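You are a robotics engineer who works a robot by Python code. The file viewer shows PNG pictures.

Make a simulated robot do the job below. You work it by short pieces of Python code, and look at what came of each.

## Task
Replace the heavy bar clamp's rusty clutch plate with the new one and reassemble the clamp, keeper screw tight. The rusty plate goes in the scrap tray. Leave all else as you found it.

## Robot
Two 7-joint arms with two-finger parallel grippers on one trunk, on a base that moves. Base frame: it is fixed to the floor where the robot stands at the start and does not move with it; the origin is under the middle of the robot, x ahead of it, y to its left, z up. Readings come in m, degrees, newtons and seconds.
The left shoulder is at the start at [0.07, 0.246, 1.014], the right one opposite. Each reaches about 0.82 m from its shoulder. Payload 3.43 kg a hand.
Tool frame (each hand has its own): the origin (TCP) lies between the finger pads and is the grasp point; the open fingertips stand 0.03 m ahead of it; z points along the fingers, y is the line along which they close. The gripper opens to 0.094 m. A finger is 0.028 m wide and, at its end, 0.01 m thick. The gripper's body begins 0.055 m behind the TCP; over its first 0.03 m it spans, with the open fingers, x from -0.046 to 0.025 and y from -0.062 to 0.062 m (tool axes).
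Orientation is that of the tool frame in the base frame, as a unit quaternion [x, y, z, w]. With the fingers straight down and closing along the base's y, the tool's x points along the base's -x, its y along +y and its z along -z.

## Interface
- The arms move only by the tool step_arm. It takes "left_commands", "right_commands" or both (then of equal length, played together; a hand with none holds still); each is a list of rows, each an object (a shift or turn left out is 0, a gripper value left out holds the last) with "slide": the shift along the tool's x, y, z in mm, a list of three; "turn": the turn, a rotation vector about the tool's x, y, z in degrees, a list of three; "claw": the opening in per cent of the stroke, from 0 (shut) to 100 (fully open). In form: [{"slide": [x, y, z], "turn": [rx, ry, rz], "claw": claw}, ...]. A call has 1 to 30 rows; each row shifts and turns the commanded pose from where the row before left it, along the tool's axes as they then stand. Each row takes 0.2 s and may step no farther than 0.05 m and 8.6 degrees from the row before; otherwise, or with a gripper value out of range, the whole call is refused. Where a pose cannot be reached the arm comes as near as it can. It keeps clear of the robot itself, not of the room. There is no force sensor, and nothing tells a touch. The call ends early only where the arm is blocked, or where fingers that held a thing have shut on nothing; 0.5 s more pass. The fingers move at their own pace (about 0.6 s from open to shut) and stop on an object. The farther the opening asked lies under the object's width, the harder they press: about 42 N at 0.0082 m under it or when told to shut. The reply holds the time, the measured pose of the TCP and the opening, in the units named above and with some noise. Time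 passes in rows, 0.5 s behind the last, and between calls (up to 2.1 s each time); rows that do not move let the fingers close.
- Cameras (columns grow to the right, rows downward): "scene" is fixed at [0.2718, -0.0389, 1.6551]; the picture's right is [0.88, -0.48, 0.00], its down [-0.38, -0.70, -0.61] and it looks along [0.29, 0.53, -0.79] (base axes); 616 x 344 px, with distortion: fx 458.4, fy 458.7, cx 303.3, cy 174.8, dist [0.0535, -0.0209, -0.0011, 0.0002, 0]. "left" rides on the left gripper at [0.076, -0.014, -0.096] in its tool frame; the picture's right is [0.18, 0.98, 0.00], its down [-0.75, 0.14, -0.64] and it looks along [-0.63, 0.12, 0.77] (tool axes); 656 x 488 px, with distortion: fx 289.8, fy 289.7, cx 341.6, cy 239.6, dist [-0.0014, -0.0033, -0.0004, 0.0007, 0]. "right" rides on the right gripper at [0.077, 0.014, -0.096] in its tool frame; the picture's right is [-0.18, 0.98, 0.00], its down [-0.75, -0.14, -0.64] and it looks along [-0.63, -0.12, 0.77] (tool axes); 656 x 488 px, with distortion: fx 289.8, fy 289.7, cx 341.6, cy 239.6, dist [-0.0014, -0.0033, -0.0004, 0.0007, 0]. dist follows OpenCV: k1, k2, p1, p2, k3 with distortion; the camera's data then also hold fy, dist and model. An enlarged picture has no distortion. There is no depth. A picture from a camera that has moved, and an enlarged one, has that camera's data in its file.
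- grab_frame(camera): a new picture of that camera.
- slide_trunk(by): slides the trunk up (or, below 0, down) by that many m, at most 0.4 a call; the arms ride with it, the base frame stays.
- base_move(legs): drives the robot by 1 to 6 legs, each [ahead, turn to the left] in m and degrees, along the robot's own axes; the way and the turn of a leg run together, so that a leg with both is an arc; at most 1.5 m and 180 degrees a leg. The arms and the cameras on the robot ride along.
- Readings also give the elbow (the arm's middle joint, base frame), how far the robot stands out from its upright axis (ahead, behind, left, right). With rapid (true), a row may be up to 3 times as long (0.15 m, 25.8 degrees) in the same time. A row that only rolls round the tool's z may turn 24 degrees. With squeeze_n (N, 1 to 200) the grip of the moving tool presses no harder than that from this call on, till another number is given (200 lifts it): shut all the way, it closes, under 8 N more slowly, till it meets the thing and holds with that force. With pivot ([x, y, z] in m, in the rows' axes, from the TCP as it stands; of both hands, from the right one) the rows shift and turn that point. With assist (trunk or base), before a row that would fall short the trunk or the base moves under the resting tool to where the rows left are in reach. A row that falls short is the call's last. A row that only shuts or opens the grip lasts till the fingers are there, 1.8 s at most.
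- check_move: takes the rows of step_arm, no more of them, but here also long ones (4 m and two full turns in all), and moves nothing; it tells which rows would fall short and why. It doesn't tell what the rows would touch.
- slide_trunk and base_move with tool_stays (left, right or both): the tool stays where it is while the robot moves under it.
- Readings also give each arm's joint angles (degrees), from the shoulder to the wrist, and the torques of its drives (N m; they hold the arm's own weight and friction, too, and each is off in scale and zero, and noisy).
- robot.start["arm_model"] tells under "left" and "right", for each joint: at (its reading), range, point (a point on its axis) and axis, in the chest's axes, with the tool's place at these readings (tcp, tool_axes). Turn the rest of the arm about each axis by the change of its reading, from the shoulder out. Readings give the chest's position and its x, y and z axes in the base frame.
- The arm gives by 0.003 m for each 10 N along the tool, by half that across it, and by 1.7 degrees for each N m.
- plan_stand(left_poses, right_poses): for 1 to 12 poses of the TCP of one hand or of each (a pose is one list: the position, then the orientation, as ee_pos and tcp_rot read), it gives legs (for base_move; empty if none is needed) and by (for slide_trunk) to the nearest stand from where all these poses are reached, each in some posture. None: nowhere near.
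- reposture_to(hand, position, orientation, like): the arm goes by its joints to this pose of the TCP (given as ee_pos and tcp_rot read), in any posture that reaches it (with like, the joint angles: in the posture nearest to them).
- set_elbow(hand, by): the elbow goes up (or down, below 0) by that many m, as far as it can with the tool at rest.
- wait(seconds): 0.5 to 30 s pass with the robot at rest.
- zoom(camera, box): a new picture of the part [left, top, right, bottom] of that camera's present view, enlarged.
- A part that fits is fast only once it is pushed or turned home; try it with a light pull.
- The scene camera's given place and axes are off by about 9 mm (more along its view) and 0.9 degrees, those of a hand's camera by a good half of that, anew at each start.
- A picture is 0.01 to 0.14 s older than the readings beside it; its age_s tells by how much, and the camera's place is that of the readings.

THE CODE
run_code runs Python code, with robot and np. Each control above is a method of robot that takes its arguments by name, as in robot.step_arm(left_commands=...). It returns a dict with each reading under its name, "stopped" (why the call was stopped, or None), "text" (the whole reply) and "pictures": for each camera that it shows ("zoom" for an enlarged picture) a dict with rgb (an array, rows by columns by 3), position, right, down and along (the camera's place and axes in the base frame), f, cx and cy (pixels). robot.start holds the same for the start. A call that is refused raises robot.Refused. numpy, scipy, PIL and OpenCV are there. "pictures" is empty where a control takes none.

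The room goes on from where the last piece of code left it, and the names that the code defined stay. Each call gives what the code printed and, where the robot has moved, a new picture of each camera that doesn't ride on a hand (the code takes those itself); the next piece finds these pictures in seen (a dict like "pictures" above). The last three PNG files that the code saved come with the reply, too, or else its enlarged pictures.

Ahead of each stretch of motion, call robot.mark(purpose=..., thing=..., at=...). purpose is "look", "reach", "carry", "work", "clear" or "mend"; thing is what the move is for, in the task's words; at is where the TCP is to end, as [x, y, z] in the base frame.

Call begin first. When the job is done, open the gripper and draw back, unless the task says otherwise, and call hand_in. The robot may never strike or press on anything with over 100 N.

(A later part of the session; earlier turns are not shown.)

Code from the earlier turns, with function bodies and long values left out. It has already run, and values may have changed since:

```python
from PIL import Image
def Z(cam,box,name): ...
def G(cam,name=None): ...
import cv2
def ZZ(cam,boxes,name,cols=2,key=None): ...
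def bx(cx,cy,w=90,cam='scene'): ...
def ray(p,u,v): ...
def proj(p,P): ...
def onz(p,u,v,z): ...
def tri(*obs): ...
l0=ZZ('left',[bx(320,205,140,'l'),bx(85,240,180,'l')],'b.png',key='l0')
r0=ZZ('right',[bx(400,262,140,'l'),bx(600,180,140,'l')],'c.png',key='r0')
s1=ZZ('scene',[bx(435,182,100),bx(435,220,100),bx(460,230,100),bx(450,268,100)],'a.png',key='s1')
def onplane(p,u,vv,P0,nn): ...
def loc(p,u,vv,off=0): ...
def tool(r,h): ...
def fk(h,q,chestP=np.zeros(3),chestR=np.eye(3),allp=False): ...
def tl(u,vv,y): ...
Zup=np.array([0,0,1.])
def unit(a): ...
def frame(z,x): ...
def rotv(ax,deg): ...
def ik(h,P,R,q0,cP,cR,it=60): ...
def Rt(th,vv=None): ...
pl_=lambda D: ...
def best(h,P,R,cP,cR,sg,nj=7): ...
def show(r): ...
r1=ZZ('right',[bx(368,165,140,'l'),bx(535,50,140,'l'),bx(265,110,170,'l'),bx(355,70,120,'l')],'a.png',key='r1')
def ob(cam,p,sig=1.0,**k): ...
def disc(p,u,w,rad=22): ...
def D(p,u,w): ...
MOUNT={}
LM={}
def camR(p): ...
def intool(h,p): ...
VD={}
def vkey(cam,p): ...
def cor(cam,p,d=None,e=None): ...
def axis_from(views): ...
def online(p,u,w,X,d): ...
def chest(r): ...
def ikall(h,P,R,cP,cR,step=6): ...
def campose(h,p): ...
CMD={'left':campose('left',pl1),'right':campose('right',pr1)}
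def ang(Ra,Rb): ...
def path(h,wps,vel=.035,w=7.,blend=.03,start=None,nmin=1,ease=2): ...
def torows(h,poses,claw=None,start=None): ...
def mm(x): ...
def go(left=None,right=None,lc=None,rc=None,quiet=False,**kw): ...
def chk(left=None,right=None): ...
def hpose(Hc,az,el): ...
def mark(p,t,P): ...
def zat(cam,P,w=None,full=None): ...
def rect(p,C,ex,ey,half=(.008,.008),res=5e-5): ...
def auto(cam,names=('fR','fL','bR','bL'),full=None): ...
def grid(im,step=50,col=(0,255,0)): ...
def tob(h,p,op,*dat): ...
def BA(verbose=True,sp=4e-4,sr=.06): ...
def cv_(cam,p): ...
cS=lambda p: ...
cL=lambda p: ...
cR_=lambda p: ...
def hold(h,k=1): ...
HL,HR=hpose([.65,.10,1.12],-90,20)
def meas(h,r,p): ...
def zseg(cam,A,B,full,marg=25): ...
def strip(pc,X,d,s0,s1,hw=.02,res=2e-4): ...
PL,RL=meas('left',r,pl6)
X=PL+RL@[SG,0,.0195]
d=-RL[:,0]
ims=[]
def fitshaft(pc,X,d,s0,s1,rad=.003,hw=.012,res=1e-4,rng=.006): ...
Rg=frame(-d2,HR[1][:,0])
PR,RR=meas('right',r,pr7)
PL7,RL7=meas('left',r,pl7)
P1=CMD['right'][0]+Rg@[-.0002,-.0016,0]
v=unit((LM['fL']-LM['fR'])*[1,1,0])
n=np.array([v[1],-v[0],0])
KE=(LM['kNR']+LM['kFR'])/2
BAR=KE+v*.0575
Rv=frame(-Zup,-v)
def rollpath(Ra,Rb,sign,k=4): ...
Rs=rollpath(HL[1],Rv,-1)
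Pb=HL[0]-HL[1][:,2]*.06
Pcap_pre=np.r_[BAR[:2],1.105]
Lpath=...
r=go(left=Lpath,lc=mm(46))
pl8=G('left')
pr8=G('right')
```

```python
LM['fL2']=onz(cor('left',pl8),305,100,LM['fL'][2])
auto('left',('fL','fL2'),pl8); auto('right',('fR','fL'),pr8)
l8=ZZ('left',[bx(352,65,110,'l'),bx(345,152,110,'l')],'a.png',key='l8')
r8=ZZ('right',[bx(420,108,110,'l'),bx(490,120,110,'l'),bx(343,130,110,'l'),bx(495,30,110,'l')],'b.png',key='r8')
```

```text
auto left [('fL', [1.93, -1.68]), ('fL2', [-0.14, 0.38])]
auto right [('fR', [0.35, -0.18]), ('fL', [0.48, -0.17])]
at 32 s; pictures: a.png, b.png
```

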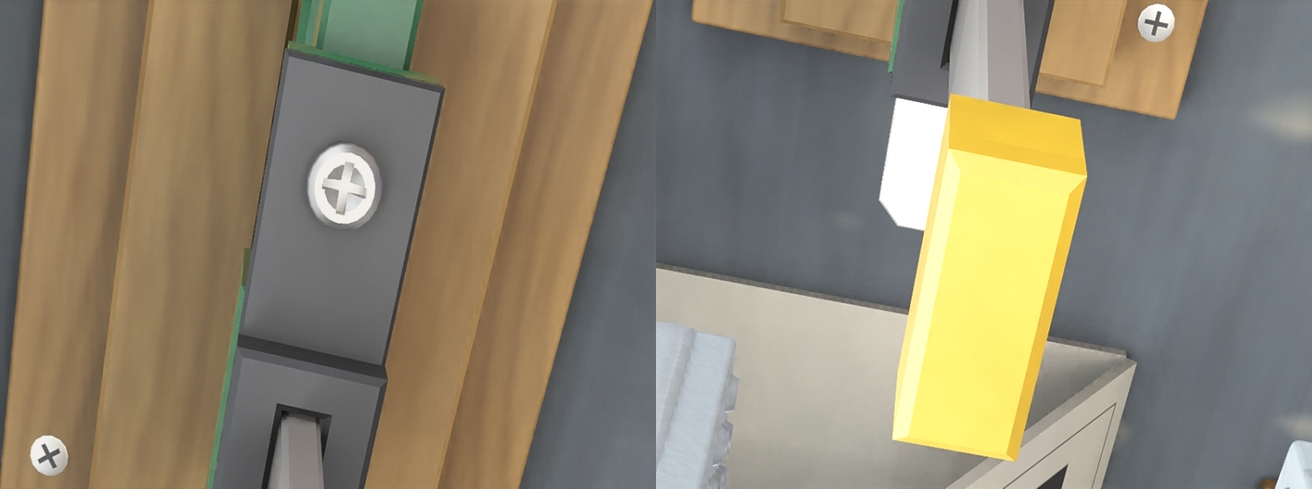

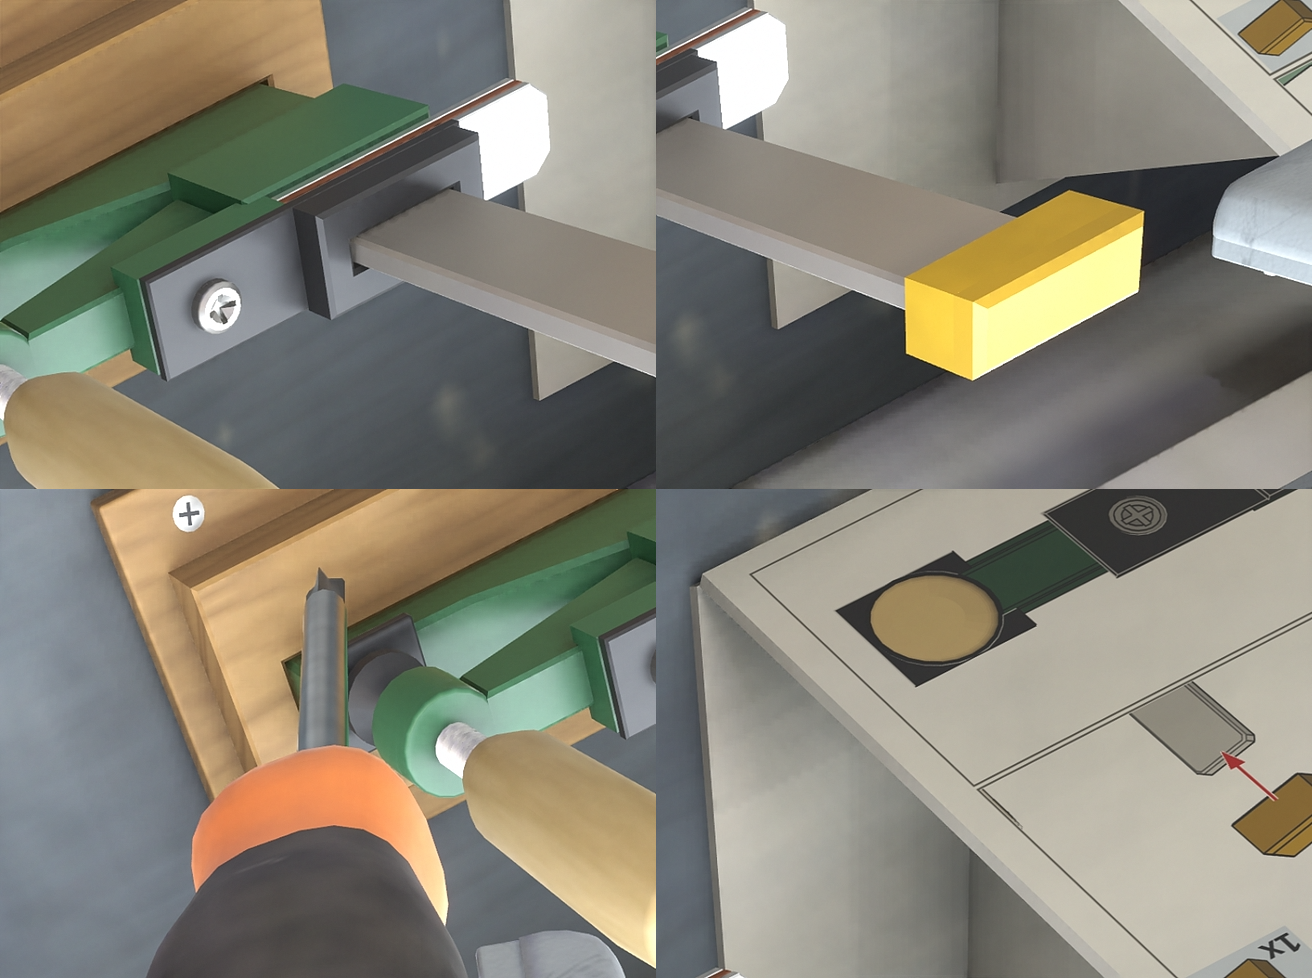

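```python
ob('left',l8[0],1.5,screw=(344.5,188),kFR=(290,56),kNR=(440,92)); ob('right',r8[0],1.5,screw=(220,308.5),kNR=(150,286),kFR=(167,378))
ob('left',l8[1],1.2,cFR=(291,146),cNR=(431,175),cNL=(359,461),cFL=(236,439),cbFR=(295,94),cbNR=(424,120))
ob('right',r8[1],1.2,cNR=(317,302),cFR=(317,380),cNL=(488,211),cbNR=(249,276),cbFR=(250,352),cbNL=(414,190))
ob('scene',s1[0],1.2,cbNR=(358,148),cbNL=(269,73),cFR=(404,91)); ob('right',r8[3],1.2,ib1=(94,86),ib3=(179,121),ib2=(261,197))
BA(['fR','fL','fL2','screw','kNR','kFR','cFR','cNR','cNL','cFL','cbNR','cbFR','cbNL'])
v=unit((LM['fL']-LM['fR'])*[1,1,0]); n=np.array([v[1],-v[0],0]); print(np.degrees(np.arctan2(n[1],n[0])))
CAP=np.mean([LM[k] for k in('cFR','cNR','cNL','cFL')],0); print('cap',CAP,(CAP-LM['screw'])@v,(CAP-LM['screw'])@n)
print('view corr',VD[vkey('left',pl8)],VD[vkey('right',pr8)])
PR,RR=meas('right',r,pr8); X=PR+RR[:,2]*.187; d=-RR[:,2]; ps8=G('scene'); zs=zseg('scene',X,X+.207*d,ps8,30)
ims=[]
for pc in(cS(zs),cR_(r8[2])):
    im,ey=strip(pc,X,d,-.01,.23,.02); print(RR.T@ey); ims.append(grid(im,25))
Image.fromarray(np.vstack(ims)).save('a.png')
Image.fromarray(grid(rect(cL(l8[0]),LM['screw'],-v,-n,(.008,.008),2.5e-5),40)).save('b.png')
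```

```text
scene [-5.74 -4.89  4.72] [-0.5  -0.31  0.13] sd [2.05 1.83 1.15]
left [-2.07 -0.61 -5.6 ] [-0.2   0.08 -0.58] sd [0.13 0.45 0.79]
right [ 0.53 -0.08  3.69] [-0.05 -0.17  0.4 ] sd [0.12 0.45 0.78]
finger [0.0137 0.0482 0.0299] [0.014  0.062  0.0003]
cFR [0.7153 0.2717 1.0348] [0.3 0.4 0.9]
cNL [0.6964 0.3022 1.0352] [0.4 0.5 0.9]
cNR [0.7013 0.2695 1.0353] [0.3 0.4 0.9]
cbFR [0.7151 0.2718 1.0193] [0.3 0.4 0.9]
cbNL [0.6964 0.3024 1.0195] [0.6 0.9 1.2]
cbNR [0.7013 0.2696 1.0195] [0.3 0.4 0.9]
fL [0.6568 0.3097 0.8106] [0.4 0.3 0.9]
fR [0.678  0.1712 0.8105] [0.4 0.3 0.9]
kFR [0.7249 0.2331 0.9092] [0.4 0.3 0.9]
kNR [0.7035 0.23   0.9093] [0.4 0.3 0.9]
screw [0.7122 0.2451 0.913 ] [0.4 0.3 0.9]
cost 123.6 rms 0.57 []
8.692958064587545
Traceback (most recent call last):
  File "code40", line 8, in <module>
    CAP=np.mean([LM[k] for k in('cFR','cNR','cNL','cFL')],0); print('cap',CAP,(CAP-LM['screw'])@v,(CAP-LM['screw'])@n)
                 ~~^^^
KeyError: 'cFL'
at 32 s; pictures: none, as the robot has not moved
```

```python
CAP=np.mean([LM[k] for k in('cFR','cNL')],0); print('cap',CAP,(CAP-LM['screw'])@v,(CAP-LM['screw'])@n)
print('view corr',VD[vkey('left',pl8)],VD[vkey('right',pr8)])
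PR,RR=meas('right',r,pr8); X=PR+RR[:,2]*.187; d=-RR[:,2]; ps8=G('scene'); zs=zseg('scene',X,X+.207*d,ps8,30)
ims=[]
for pc in(cS(zs),cR_(r8[2])):
    im,ey=strip(pc,X,d,-.01,.23,.02); print(RR.T@ey); ims.append(grid(im,25))
Image.fromarray(np.vstack(ims)).save('a.png')
Image.fromarray(grid(rect(cL(l8[0]),LM['screw'],-v,-n,(.008,.008),2.5e-5),40)).save('b.png')
zt=zat('scene',X,full=ps8); u,w=proj(cS(zt),X); print(u,w)
def crop(p,u,w,h=30,k=8): return cv2.resize(cv2.getRectSubPix(p['rgb'],(2*h+1,2*h+1),(float(u),float(w))),None,fx=k,fy=k,interpolation=cv2.INTER_CUBIC)
Image.fromarray(np.hstack([crop(zt,u+12,w),crop(r8[2],325,95),crop(r1[2],215,42)])).save('c.png')
```

```text
cap [0.7059 0.287  1.035 ] 0.04241561982390466 3.7589985499462915e-05
view corr [ 0.0004  0.0012 -0.0002 -0.0008  0.0002  0.0003] [-0.0002 -0.0002  0.0004  0.0007 -0.      0.0006]
[ 0.1973 -0.9803 -0.    ]
[ 0.1947 -0.9809  0.    ]
309.35535033417557 173.05291474740648
at 32 s; pictures: a.png, b.png, c.png
```

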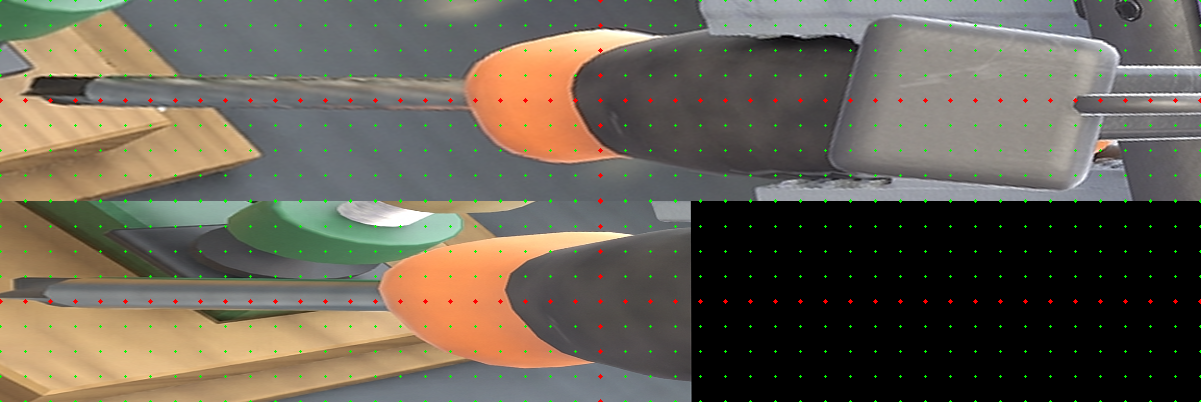

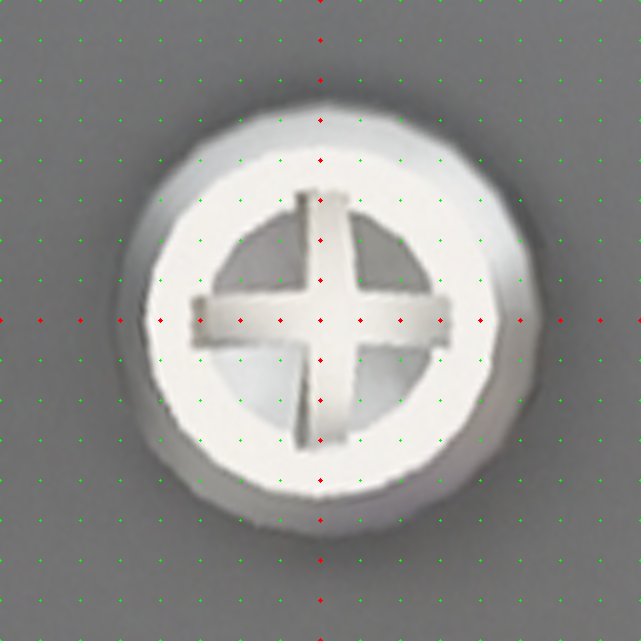

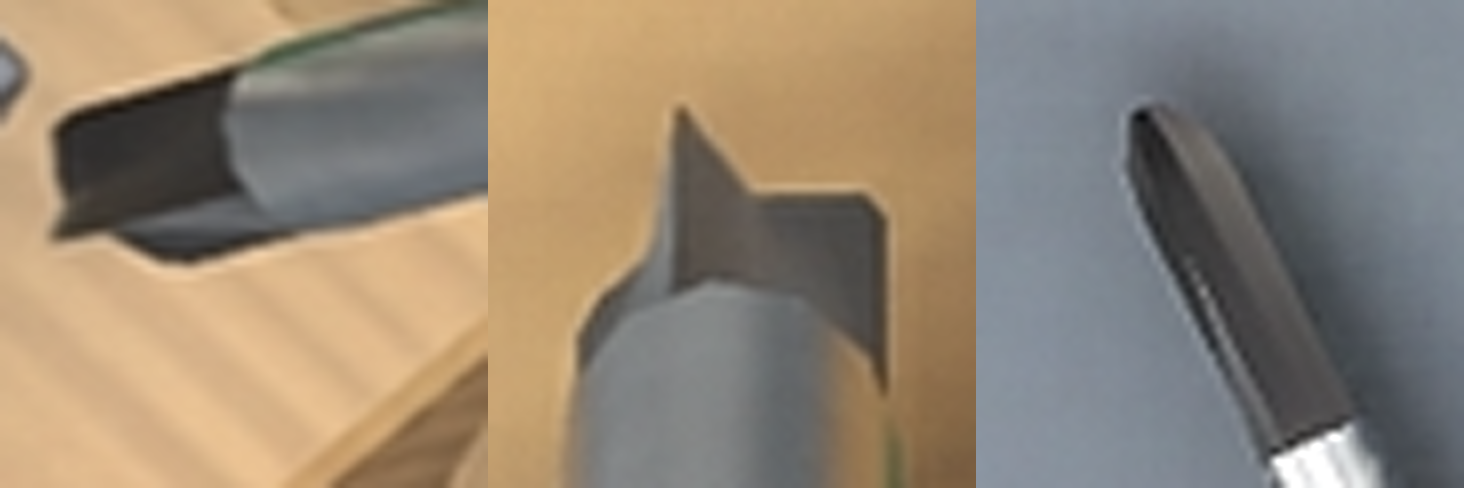

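```python
def vert(p,top,bot,z):
    T=onz(p,*top,z); return T,online(p,*bot,T,Zup)
print(vert(cR_(r0[0]),(484,226),(484,213),LM['fR'][2]), vert(cR_(r8[2]),(99,18),(90,13),LM['fR'][2]), vert(cL(l0[1]),(407,274),(419,261),LM['fR'][2]),vert(cL(l0[0]),(34,99),(38,91),LM['bR'][2]))
Rv=frame(-Zup,-v); Pcap=np.r_[CAP[:2],1.0525]
mark('reach','end cap of the bar',Pcap)
Lpath=path('left',[(Pcap,Rv)],vel=.025); N=len(Lpath)
r=go(left=Lpath+[Lpath[-1]]*2,lc={N+1:0}); pl9=G('left','a.png'); l9=ZZ('left',[bx(335,205,130,'l')],'b.png',key='l9'); rcap=r
```

```text
(array([0.6686, 0.1485, 0.8105]), (np.float64(-0.006588303596736193), np.float64(0.0016167504530020629))) (array([0.6709, 0.1501, 0.8105]), (np.float64(-0.008199261541957237), np.float64(0.00017623353688837903))) (array([0.6706, 0.1512, 0.8105]), (np.float64(-0.009402040337809519), np.float64(3.5253900509658995e-06))) (array([0.4821, 0.3953, 0.8064]), (np.float64(-0.005152336767283217), np.float64(3.326417116488226e-05)))
t 33.6 stopped None chest [0.2473, 0.04, 1.1794]
left [0.7062, 0.2879, 1.0524] [0.759, -0.651, 0.0, 0.0] open 0.013 
   q [133.1, 17.6, 45.1, 92.7, -24.0, -78.5, 151.4] tau [17.07, 0.88, 6.71, -4.99, 0.02, 0.08, 0.05] elb [0.4279, 0.4279, 1.3557]
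right [0.652, 0.0751, 1.1633] [-0.001, 0.984, 0.18, 0.003] open 0.0282 
   q [139.5, 50.1, 67.7, 122.3, 103.4, 81.1, -119.6] tau [11.8, -3.83, 7.85, -4.77, -0.12, -0.65, 0.13] elb [0.5909, -0.3227, 1.328]
EXTRA ["left joints allow a turn about the tool's z of: [360.0, -60.0]"]
  err left [ 0.3  0.9 -0.1] [0.   0.   0.07] open 0.013
at 34 s; pictures: scene, a.png, b.png
```

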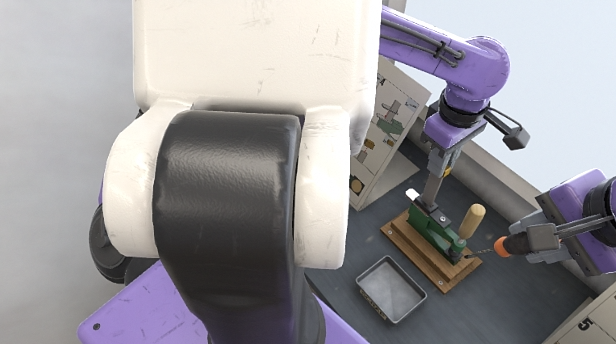

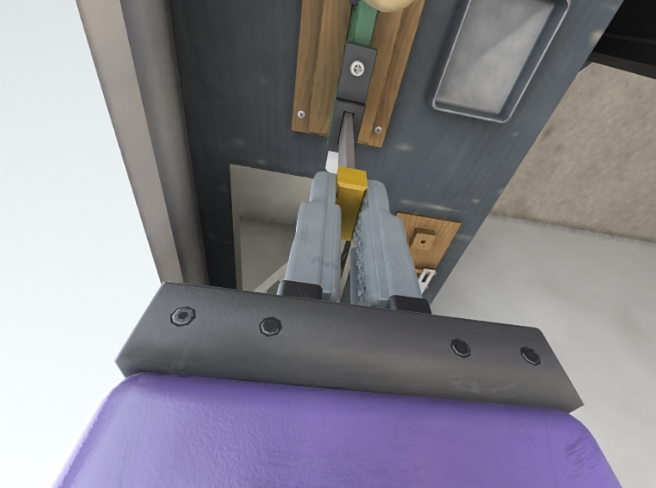

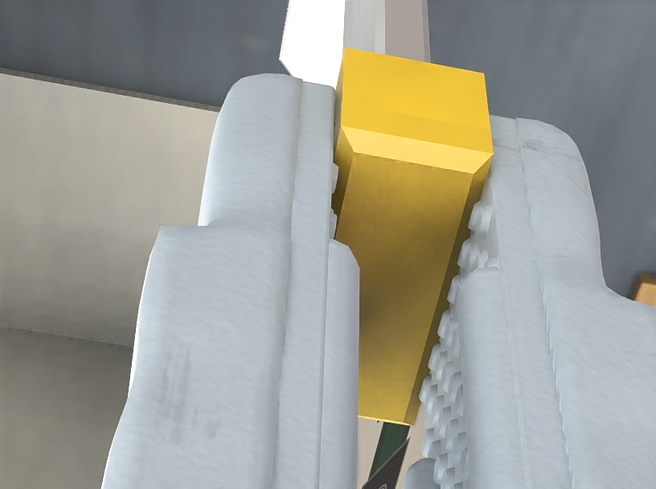

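```python
auto('left',('fL','fL2'),pl9); ob('left',l9[0],1.2,cbFR=(344,47),cbNR=(484,73),cFR=(341,124),cNR=(493,154))
tob('left',l9[0],.013,('n',1,-1,300,78,2),('c',1,-1,160,226,2),('n',1,1,517,119,2))
mark('work','end cap of the bar',Pcap+[0,0,.04])
r=go(left=[(Pcap+[0,0,z],Rv) for z in(.002,.005,.009,.014,.02,.028,.036,.04)])
pl10=G('left'); l10=ZZ('left',[bx(335,205,130,'l'),bx(345,150,110,'l')],'a.png',key='l10'); r10=ZZ('right',[bx(490,120,110,'l')],'b.png',key='r10'); s10=ZZ('scene',[bx(437,170,100)],'c.png',key='s10')
```

```text
auto left [('fL', [1.11, 0.03]), ('fL2', [-0.15, 1.98])]
t 35.7 stopped None chest [0.2471, 0.0398, 1.1789]
left [0.7075, 0.287, 1.0936] [0.759, -0.651, 0.0, 0.0] open 0.013 
   q [136.5, 18.0, 46.7, 90.7, -19.2, -84.7, 152.3] tau [16.42, 1.03, 6.07, -5.07, 0.09, -0.04, 0.0] elb [0.4114, 0.4272, 1.3682]
right [0.6518, 0.0748, 1.1634] [-0.001, 0.984, 0.18, 0.003] open 0.0282 
   q [139.5, 50.1, 67.7, 122.2, 103.5, 81.1, -119.7] tau [11.94, -4.01, 7.76, -4.66, -0.14, -0.68, 0.12] elb [0.5909, -0.3227, 1.328]
EXTRA ["left joints allow a turn about the tool's z of: [360.0, -60.0]"]
  err left [1.6 0.  1.1] [0.   0.   0.07] open 0.013
at 36 s; pictures: scene, a.png, b.png, c.png
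```

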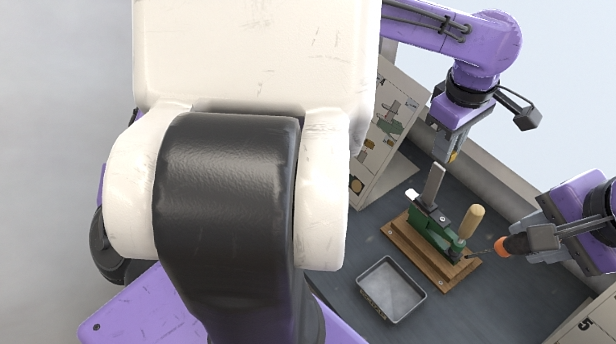

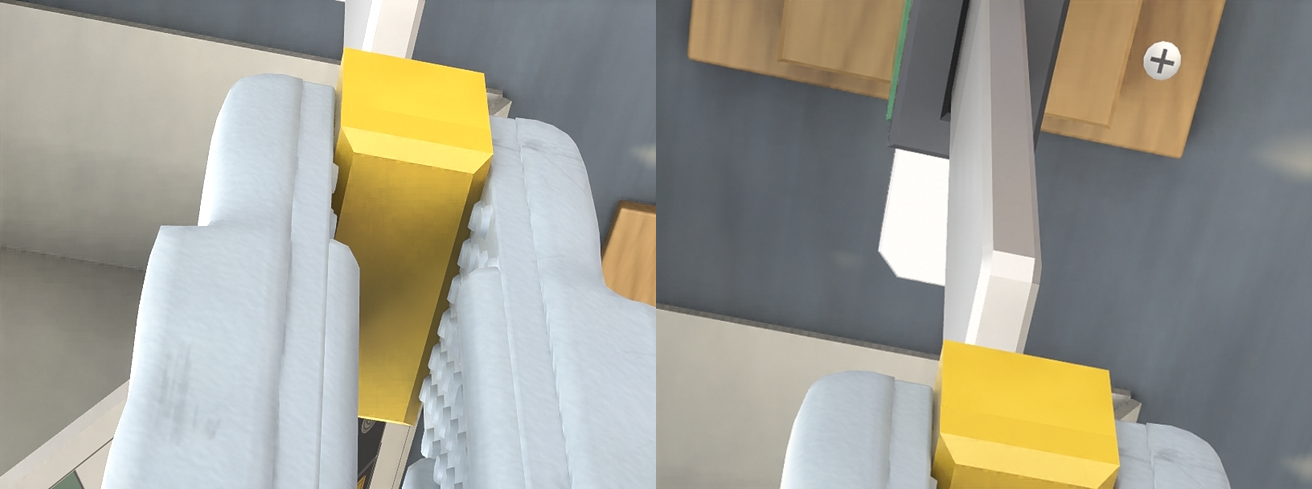

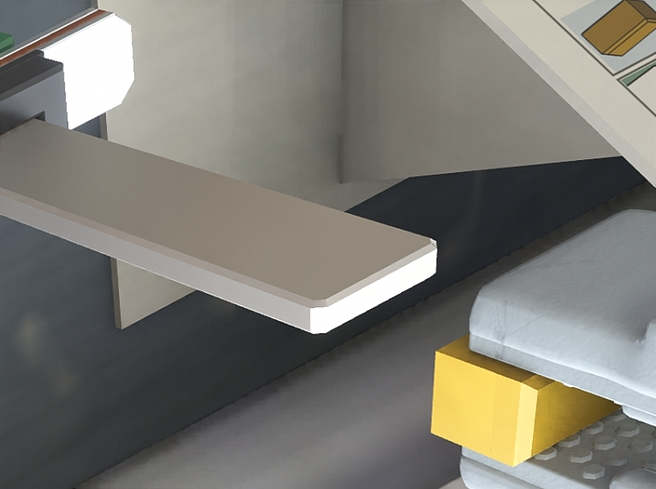

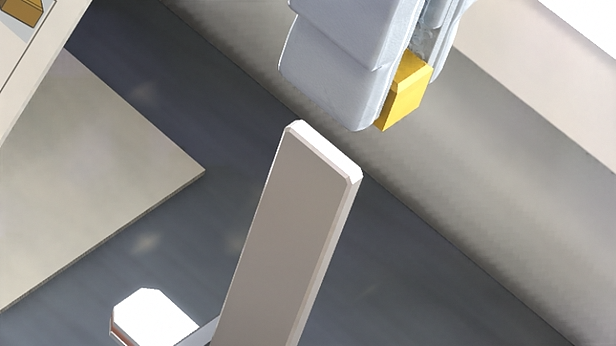

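```python
auto('left',('fL','fL2'),pl10); ob('left',l10[1],1.2,barF=(338,250),barN=(378,259)); ob('right',r10[0],1.2,barN=(310,308),barF=(310,331)); pr10=G('right'); auto('right',('fR','fL'),pr10)
BA(['screw','barF','barN','cbFR'],5e-4,.06)
SC=LM['screw'].copy()
def Rpsi(psi): return frame(-Zup,[np.cos(np.radians(psi)),np.sin(np.radians(psi)),0])
TIP=np.array([.001,.002,.187])
Pcapdown=np.array([.575,.335,.8338])
Lpath=path('left',[([.64,.30,1.085],None),(Pcapdown+[0,0,.12],None),(Pcapdown+[0,0,.008],None)],blend=.07)+[(Pcapdown+[0,0,z],Rv) for z in(.003,0)]
Rs=rollpath(CMD['right'][1],Rpsi(-94.8),1,6)
tips=[[.655,.16,.99],[.66,.175,.99],[.668,.195,.99],[.68,.225,.985],SC+[-.003,-.001,.055],SC+[0,0,.02]]
Rall=path('right',[(np.array(t)-R@TIP,R) for t,R in zip(tips,Rs)],w=8.4,blend=.01)
print(len(Lpath),len(Rall)); chk(Lpath,Rall)
```

```text
auto left [('fL', [0.77, 1.15]), ('fL2', [-0.23, 3.13])]
auto right [('fR', [0.4, -0.04]), ('fL', [0.54, 0.11])]
scene [-5.64 -5.19  4.88] [-0.52 -0.32  0.14] sd [2.06 1.88 1.19]
left [-2.1  -0.46 -5.17] [-0.13  0.09 -0.58] sd [0.12 0.43 0.74]
right [0.53 0.03 4.08] [ 0.   -0.16  0.39] sd [0.11 0.43 0.73]
finger [0.0136 0.0481 0.0298] [0.0139 0.0619 0.0004]
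barF [0.71   0.2757 1.0282] [0.3 0.4 0.9]
barN [0.7059 0.2752 1.028 ] [0.3 0.4 0.9]
cbFR [0.7157 0.2724 1.0182] [0.3 0.4 0.9]
screw [0.7125 0.2453 0.9123] [0.3 0.3 0.9]
cost 148.3 rms 0.55 []
14 35
35 rows: every row is in reach
at 36 s; pictures: scene, 167_zoom.png, 169_zoom.png, 170_zoom.png
```

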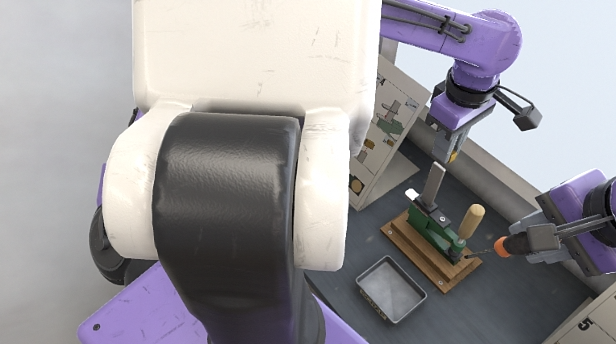

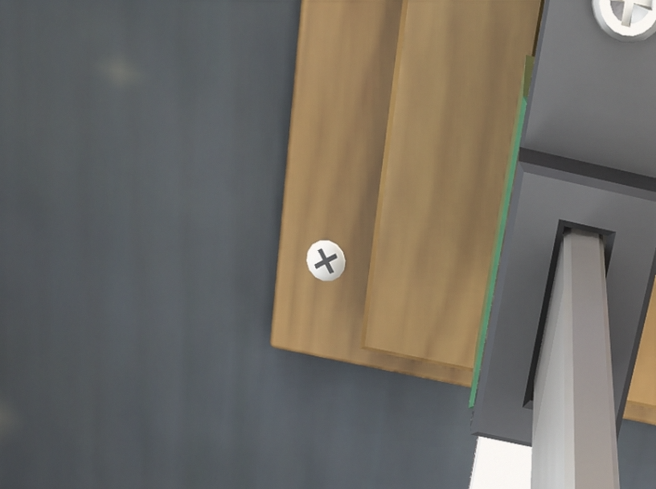

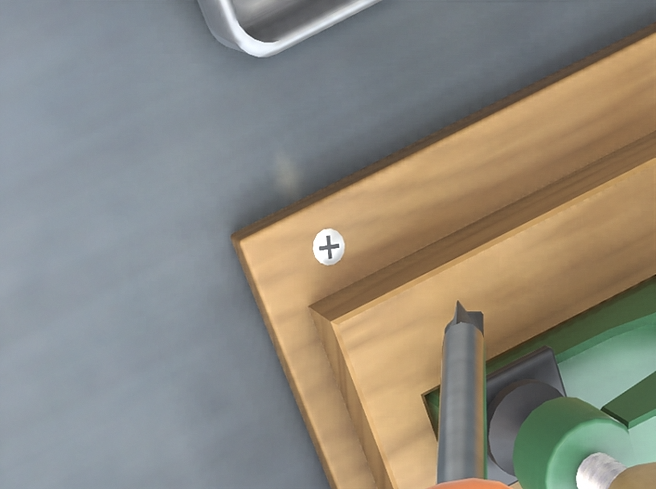

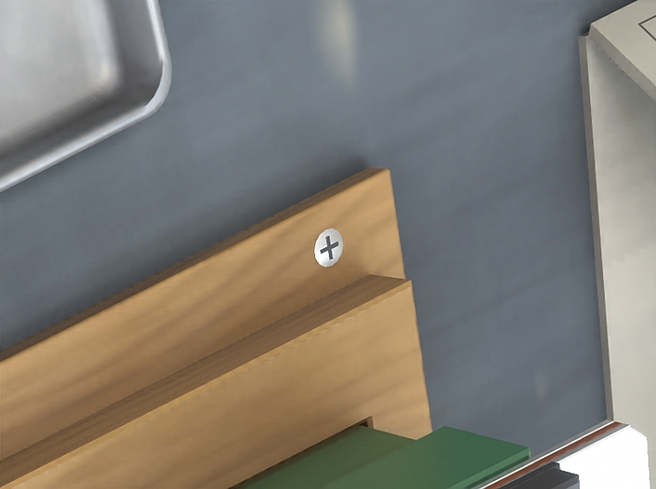

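```python
mark('carry','end cap of the bar',Pcapdown)
r=go(left=Lpath,right=Rall[:14])
pl11=G('left'); pr11=G('right'); Image.fromarray(np.hstack([pl11['rgb'],pr11['rgb']])).save('a.png')
l11=ZZ('left',[bx(335,205,130,'l')],'b.png',key='l11'); r11_=r
```

```text
t 38.9 stopped None chest [0.2469, 0.0397, 1.1793]
left [0.5745, 0.3352, 0.8341] [0.759, -0.651, 0.001, 0.001] open 0.013 
   q [120.2, 26.0, 26.9, 117.9, -70.7, -42.3, 163.3] tau [14.22, -1.16, 5.08, -0.74, -0.07, 0.14, 0.08] elb [0.4333, 0.4827, 1.2918]
right [0.6605, 0.1431, 1.1719] [0.806, 0.582, 0.069, -0.087] open 0.0282 
   q [143.2, 28.3, 62.5, 106.7, 112.5, 81.7, -13.7] tau [13.93, -0.65, 7.17, -5.77, -0.13, -0.63, 0.14] elb [0.5874, -0.2259, 1.3844]
EXTRA ["left joints allow a turn about the tool's z of: [340.0, -100.0]", "right joints allow a turn about the tool's z of: [210.0, -160.0]"]
  err left [-0.5  0.2  0.3] [-0.16 -0.01  0.07] open 0.013
  err right [ 0.7  2.2 -0.3] [0.03 0.08 0.03] open 0.0282
at 39 s; pictures: scene, a.png, b.png
```

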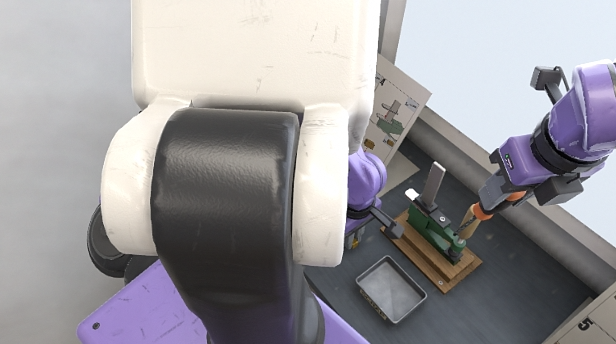

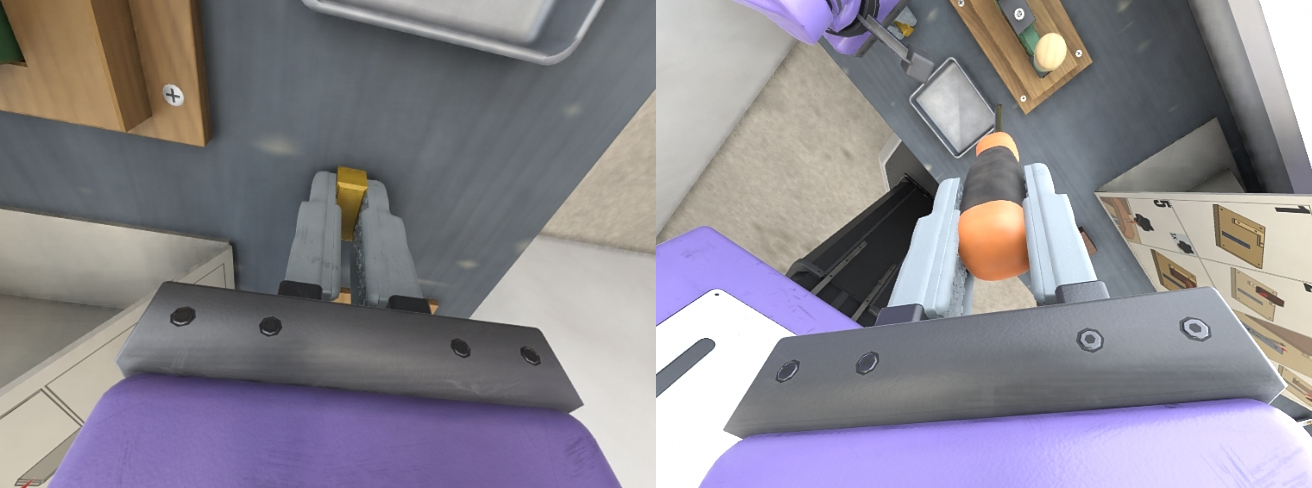

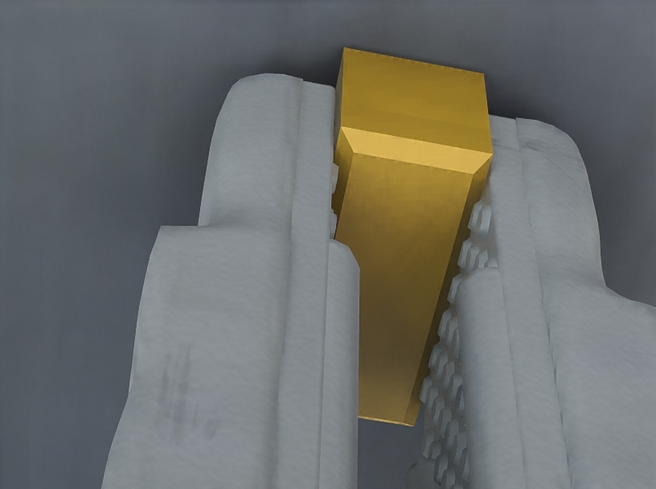

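```python
auto('left',('fL',),pl11); auto('right',('fR',),pr11)
z11=ZZ('left',[bx(190,120,110,'l')],'a.png',key='z11')
PR,RR=meas('right',r,pr11); X=PR+RR@TIP; d=unit(PR-X); ps11=G('scene'); zs=zseg('scene',X,X+.12*d,ps11,20); zr=robot.zoom(camera='right',box=bx(343,130,110,'l'))['pictures']['zoom']
va,ia=fitshaft(cor('scene',zs),X,d,.016,.078,rng=.005); vb,ib=fitshaft(cor('right',zr),X,d,.012,.06,rng=.005)
X2,d2=axis_from([va,vb]); d2*=np.sign(d2@d); X2=X2+d2*((X-X2)@d2)
print('tip',RR.T@(X2-PR),'mid',RR.T@(X2+.045*d2-PR),'at TCP',RR.T@(X2+.187*d2-PR))
ims=[grid(strip(pc,X2,d2,-.02,.1,.008,1e-4)[0],20) for pc in(cor('scene',zs),cor('right',zr))]
Image.fromarray(np.vstack(ims)).save('b.png')
q11=ZZ('right',[bx(380,42,110,'l')],'c.png',key='q11')
```

```text
auto left [('fL', [0.03, -1.17])]
auto right [('fR', [-0.14, 1.02])]
shaft fit mm [0.56 0.05 3.16]
shaft fit mm [0.95 0.95 3.05]
tip [-0.0005  0.0007  0.187 ] mid [-0.0002  0.0003  0.142 ] at TCP [ 0.0005 -0.0009  0.    ]
at 39 s; pictures: a.png, b.png, c.png
```

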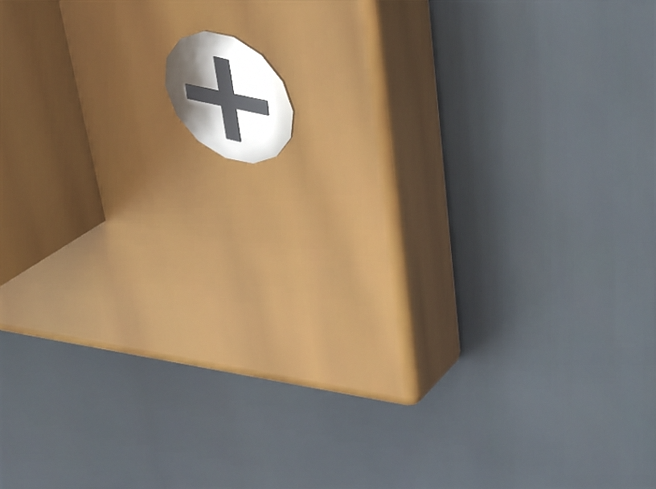

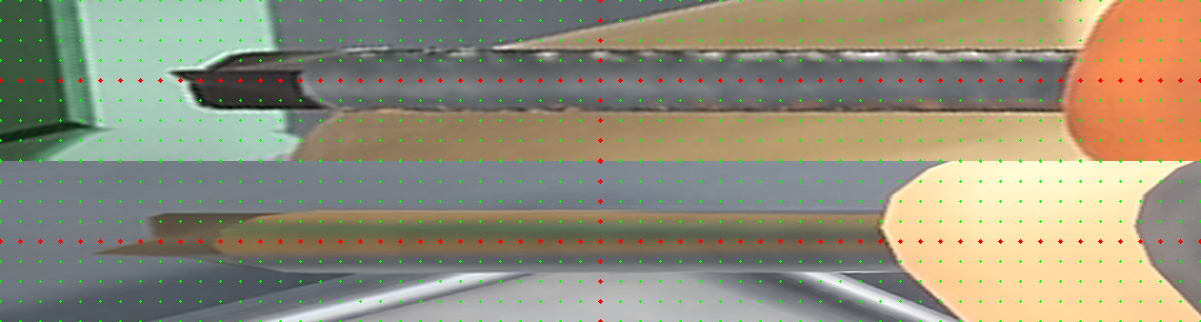

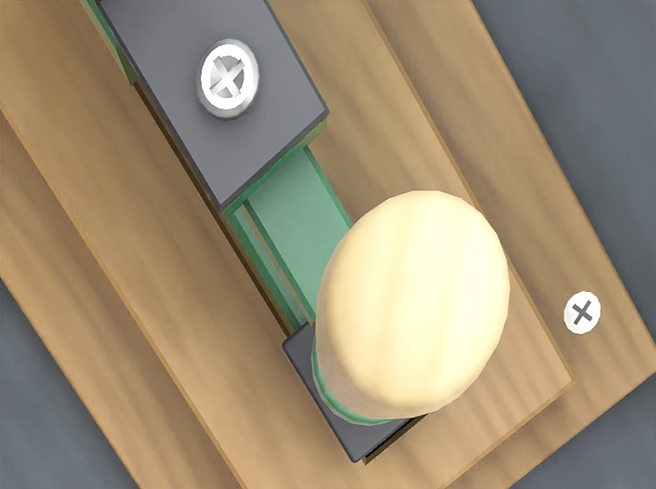

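```python
ob('right',q11[0],1.2,screw=(226.5,78),kNR=(222,206),kFR=(324,112)); ob('right',q11[0],.6,fR2=disc(q11[0],582,312,30))
BA(['screw','fL','cbFR'],5e-4,.06); SC=LM['screw'].copy()
print(vert(cL(z11[0]),(417,405),(461,355),LM['fL'][2]))
print('cap bottom in tool', RL.shape, (lambda P,R:R.T@(LM['cbFR']-P))(*campose('left',cor('left',pl9,VD[vkey('left',pl9)]))), campose('left',cor('left',pl11,VD[vkey('left',pl11)]))[0])
TIP=np.array([-.0005,.0007,.187])
Cobs=SC-n*.135+v*.035+Zup*.10
dt=ray(intool('left',pl11),135,85)[1]; R0=Rt(25); a=R0@dt; b=unit(SC+[0,0,.008]-Cobs); Robs=rotv(np.cross(a,b),np.degrees(np.arccos(a@b)))@R0; Pobs=Cobs-Robs@MOUNT['left'][0]
print(Pobs,Robs,'tips',Pobs+Robs[:,2]*.03,'wrist',Pobs-Robs[:,2]*.19,ang(Robs,Rv),ang(Robs,R0))
Lpath=hold('left',2)+path('left',[(Pcapdown+[0,0,.04],None),(Pobs,Robs)],blend=.015)
Rs=rollpath(CMD['right'][1],Rpsi(-94.8),1,4)
tips=[[.667,.198,.99],[.68,.225,.985],SC+[-.003,-.001,.055],SC+[0,0,.012]]
Rpath=path('right',[(np.array(t)-R@TIP,R) for t,R in zip(tips,Rs)],w=8.4,blend=.01)
chk(Lpath,Rpath)
```

```text
scene [-5.81 -5.33  5.17] [-0.53 -0.31  0.12] sd [2.06 1.86 1.15]
left [-2.16 -0.35 -4.93] [-0.12  0.11 -0.59] sd [0.12 0.43 0.69]
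right [0.59 0.12 4.32] [ 0.   -0.17  0.39] sd [0.11 0.43 0.69]
finger [0.0135 0.0481 0.0297] [0.0137 0.0619 0.0005]
cbFR [0.7157 0.2724 1.0181] [0.3 0.4 0.9]
fL [0.657  0.31   0.8098] [0.3 0.3 0.8]
screw [0.7126 0.2454 0.9123] [0.3 0.3 0.9]
cost 159.3 rms 0.56 []
(array([0.6441, 0.3277, 0.8098]), (np.float64(-0.00970009384142856), np.float64(0.00012237605119429115)))
cap bottom in tool (3, 3) [ 0.0158 -0.0069  0.034 ] [0.5749 0.3349 0.8341]
[0.6104 0.2788 0.8958] [[-0.0886 -0.8921  0.443 ]
 [-0.8696 -0.1476 -0.4712]
 [ 0.4857 -0.427  -0.7628]] tips [0.6237 0.2647 0.8729] wrist [0.5262 0.3683 1.0407] 40.83466342798025 26.30848617173874
22 rows: every row is in reach
at 39 s; pictures: scene
```

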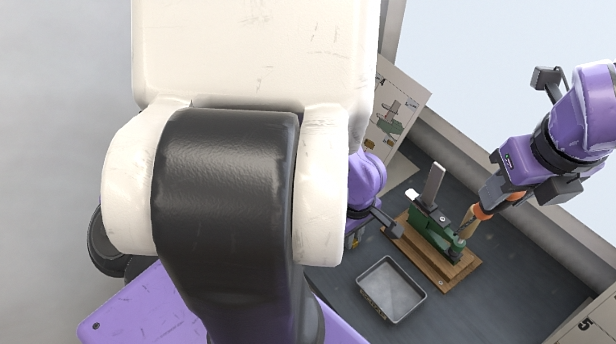

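```python
mark('reach','keeper screw',Rpath[-1][0])
r=go(left=Lpath,right=Rpath,lc=mm(33))
def views(Pt,name='a.png',full=True):
    F={c:G(c) for c in('scene','left','right')}; Zs={c:zat(c,Pt,full=F[c]) for c in F}
    out=np.zeros((489*2,656*2,3),np.uint8); out[:489,:656]=Zs['left']['rgb']; out[:489,656:]=Zs['right']['rgb']; out[489:489+346,:616]=Zs['scene']['rgb']; out[489:489+488,656:]=F['left']['rgb']
    if name: Image.fromarray(out).save(name)
    return F,Zs
F12,Z12=views(SC+[0,0,.008])
```

```text
t 43.8 stopped None chest [0.2464, 0.04, 1.1779]
left [0.6113, 0.2795, 0.8971] [0.674, -0.653, 0.345, 0.017] open 0.0331 
   q [116.5, 53.0, 34.7, 127.9, -106.3, -16.5, 158.3] tau [12.02, -2.38, 7.28, 0.88, -0.05, 0.61, 0.05] elb [0.3354, 0.5589, 1.24]
right [0.7132, 0.2462, 1.1115] [-0.677, 0.736, 0.0, -0.001] open 0.0282 
   q [139.1, -10.2, 41.9, 71.0, 134.3, 86.1, 133.2] tau [16.07, 4.95, 3.9, -7.63, -0.16, -0.22, 0.14] elb [0.561, -0.0416, 1.3756]
EXTRA ["left joints allow a turn about the tool's z of: [360.0, -20.0]", "right joints allow a turn about the tool's z of: [40.0, -310.0]"]
  err left [0.9 0.7 1.3] [-0.11 -0.06 -0.11] open 0.0331
  err right [-0.   1.3  0.2] [-0.08  0.08  0.02] open 0.0282
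at 44 s; pictures: scene, a.png
```

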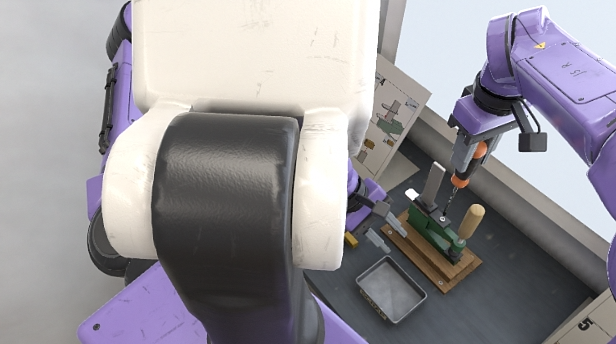

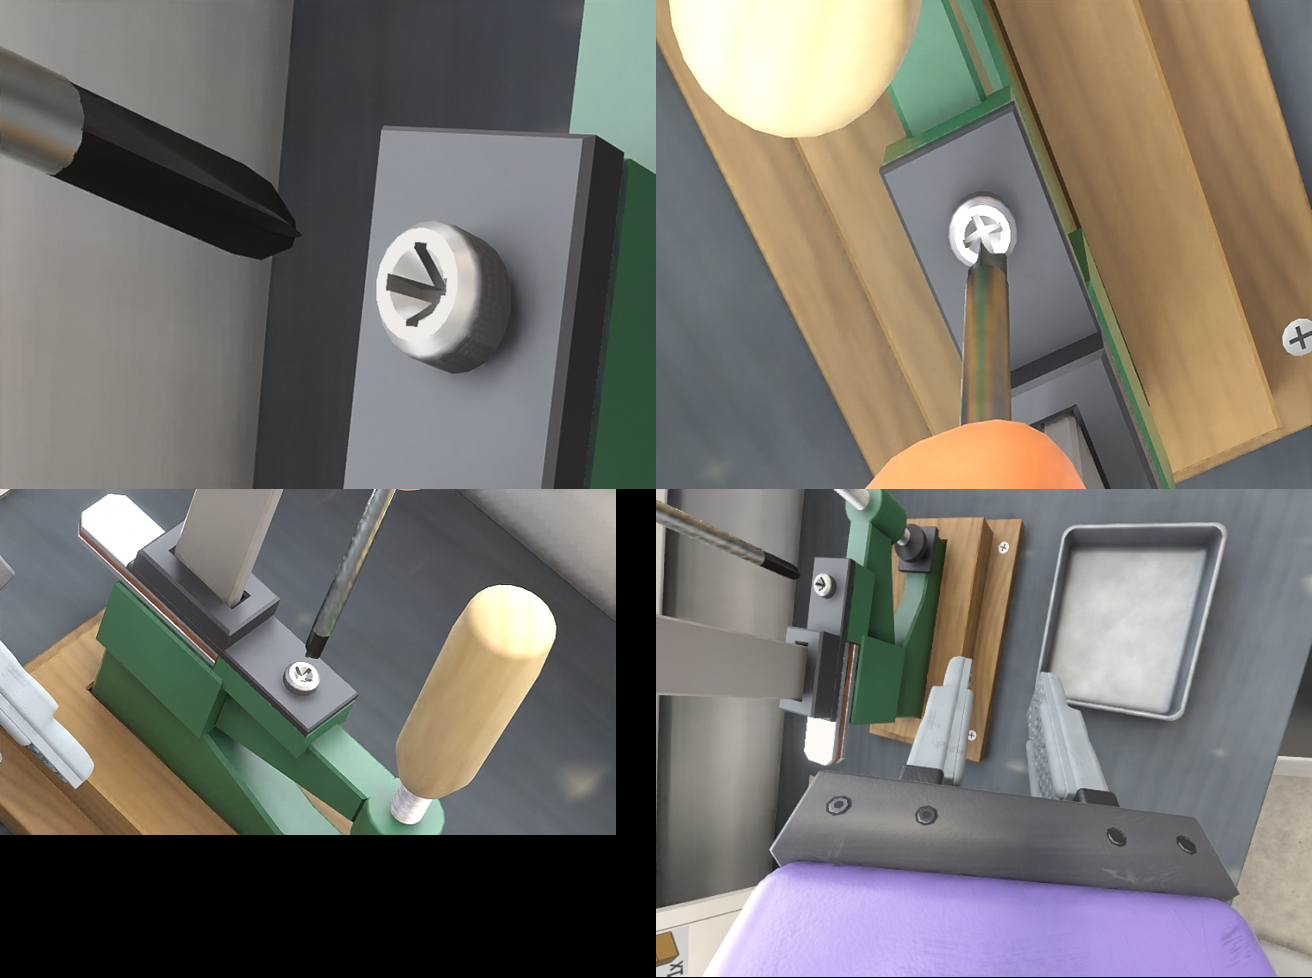

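```python
ob('left',Z12['left'],1.5,screw=(416.5,285),kNR=(582,139),kFR=(384,131)); ob('right',Z12['right'],1.2,screw=(326,232),kNR=(356,108),kFR=(228,172))
auto('left',('fL','fR'),F12['left']); auto('right',('fL','fL2'),F12['right'])
BA(['screw','fL','kNR','kFR'],5e-4,.06); SC=LM['screw'].copy()
def shaft(r,F,show=None):
    PR,RR=meas('right',r,F['right']); X=PR+RR@TIP; d=unit(PR-X); vs=[]; ims=[]
    for c,s0,s1 in(('left',.019,.055),('scene',.018,.07),('right',.012,.06)):
        z=zseg(c,X,X+s1*d,F[c],18); vv,im=fitshaft(cv_(c,z),X,d,s0,s1,rng=.004); vs.append(vv); ims.append(im)
    X2,d2=axis_from(vs); d2*=np.sign(d2@d); X2=X2+d2*((X-X2)@d2)
    if show: Image.fromarray(np.hstack(ims)).save(show)
    return X2,d2,PR,RR,vs
X2,d2,PR,RR,vs=shaft(r,F12)
print('tip in tool',RR.T@(X2-PR),'d',RR.T@d2,'tip-screw',X2-SC)
for i,j in((0,1),(0,2),(1,2)):
    a,b=axis_from([vs[i],vs[j]]); print((a+b*(X2[2]-a[2])/b[2]-SC)*1e3)
ims=[]
for c in('left','scene','right'):
    pc=cv_(c,Z12[c]); im,ey=strip(pc,SC,Zup,-.006,.034,.006,3.3333e-5); print(c,ey); ims.append(grid((255*(im/255.)**.55).astype(np.uint8),30))
Image.fromarray(np.vstack(ims)).save('a.png')
l12=ZZ('left',[bx(175,240,110,'l'),bx(170,175,130,'l')],'b.png',key='l12')
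```

```text
auto left [('fL', 'no', np.float64(12.6)), ('fR', [0.52, -0.28])]
auto right [('fL', [0.33, 0.39]), ('fL2', 'no', np.float64(15.4))]
scene [-6.   -5.11  5.08] [-0.51 -0.29  0.12] sd [2.04 1.84 1.08]
left [-2.13 -0.33 -5.03] [-0.14  0.09 -0.59] sd [0.11 0.35 0.58]
right [0.56 0.16 4.21] [-0.   -0.16  0.39] sd [0.1  0.35 0.58]
finger [0.0135 0.0481 0.0296] [0.0137 0.0619 0.0004]
fL [0.6571 0.31   0.8101] [0.2 0.3 0.7]
kFR [0.7253 0.2336 0.9084] [0.2 0.2 0.7]
kNR [0.7039 0.2305 0.9085] [0.2 0.2 0.6]
screw [0.7126 0.2454 0.9126] [0.2 0.2 0.6]
cost 166.8 rms 0.57 []
shaft fit mm [0.97 0.65 3.  ]
shaft fit mm [-0.15 -0.15  2.75]
shaft fit mm [-0.17 -0.03  3.07]
tip in tool [0.0003 0.0014 0.187 ] d [-0.0046 -0.0098 -0.9999] tip-screw [-0.0009  0.0004  0.0125]
[-2.0405  0.2006 12.473 ]
[-0.7118  0.0705 12.473 ]
[-0.3816  1.2185 12.473 ]
left [-0.1019 -0.9948  0.    ]
scene [ 0.5279 -0.8493  0.    ]
right [ 0.9683 -0.2496  0.    ]
at 44 s; pictures: a.png, b.png
```

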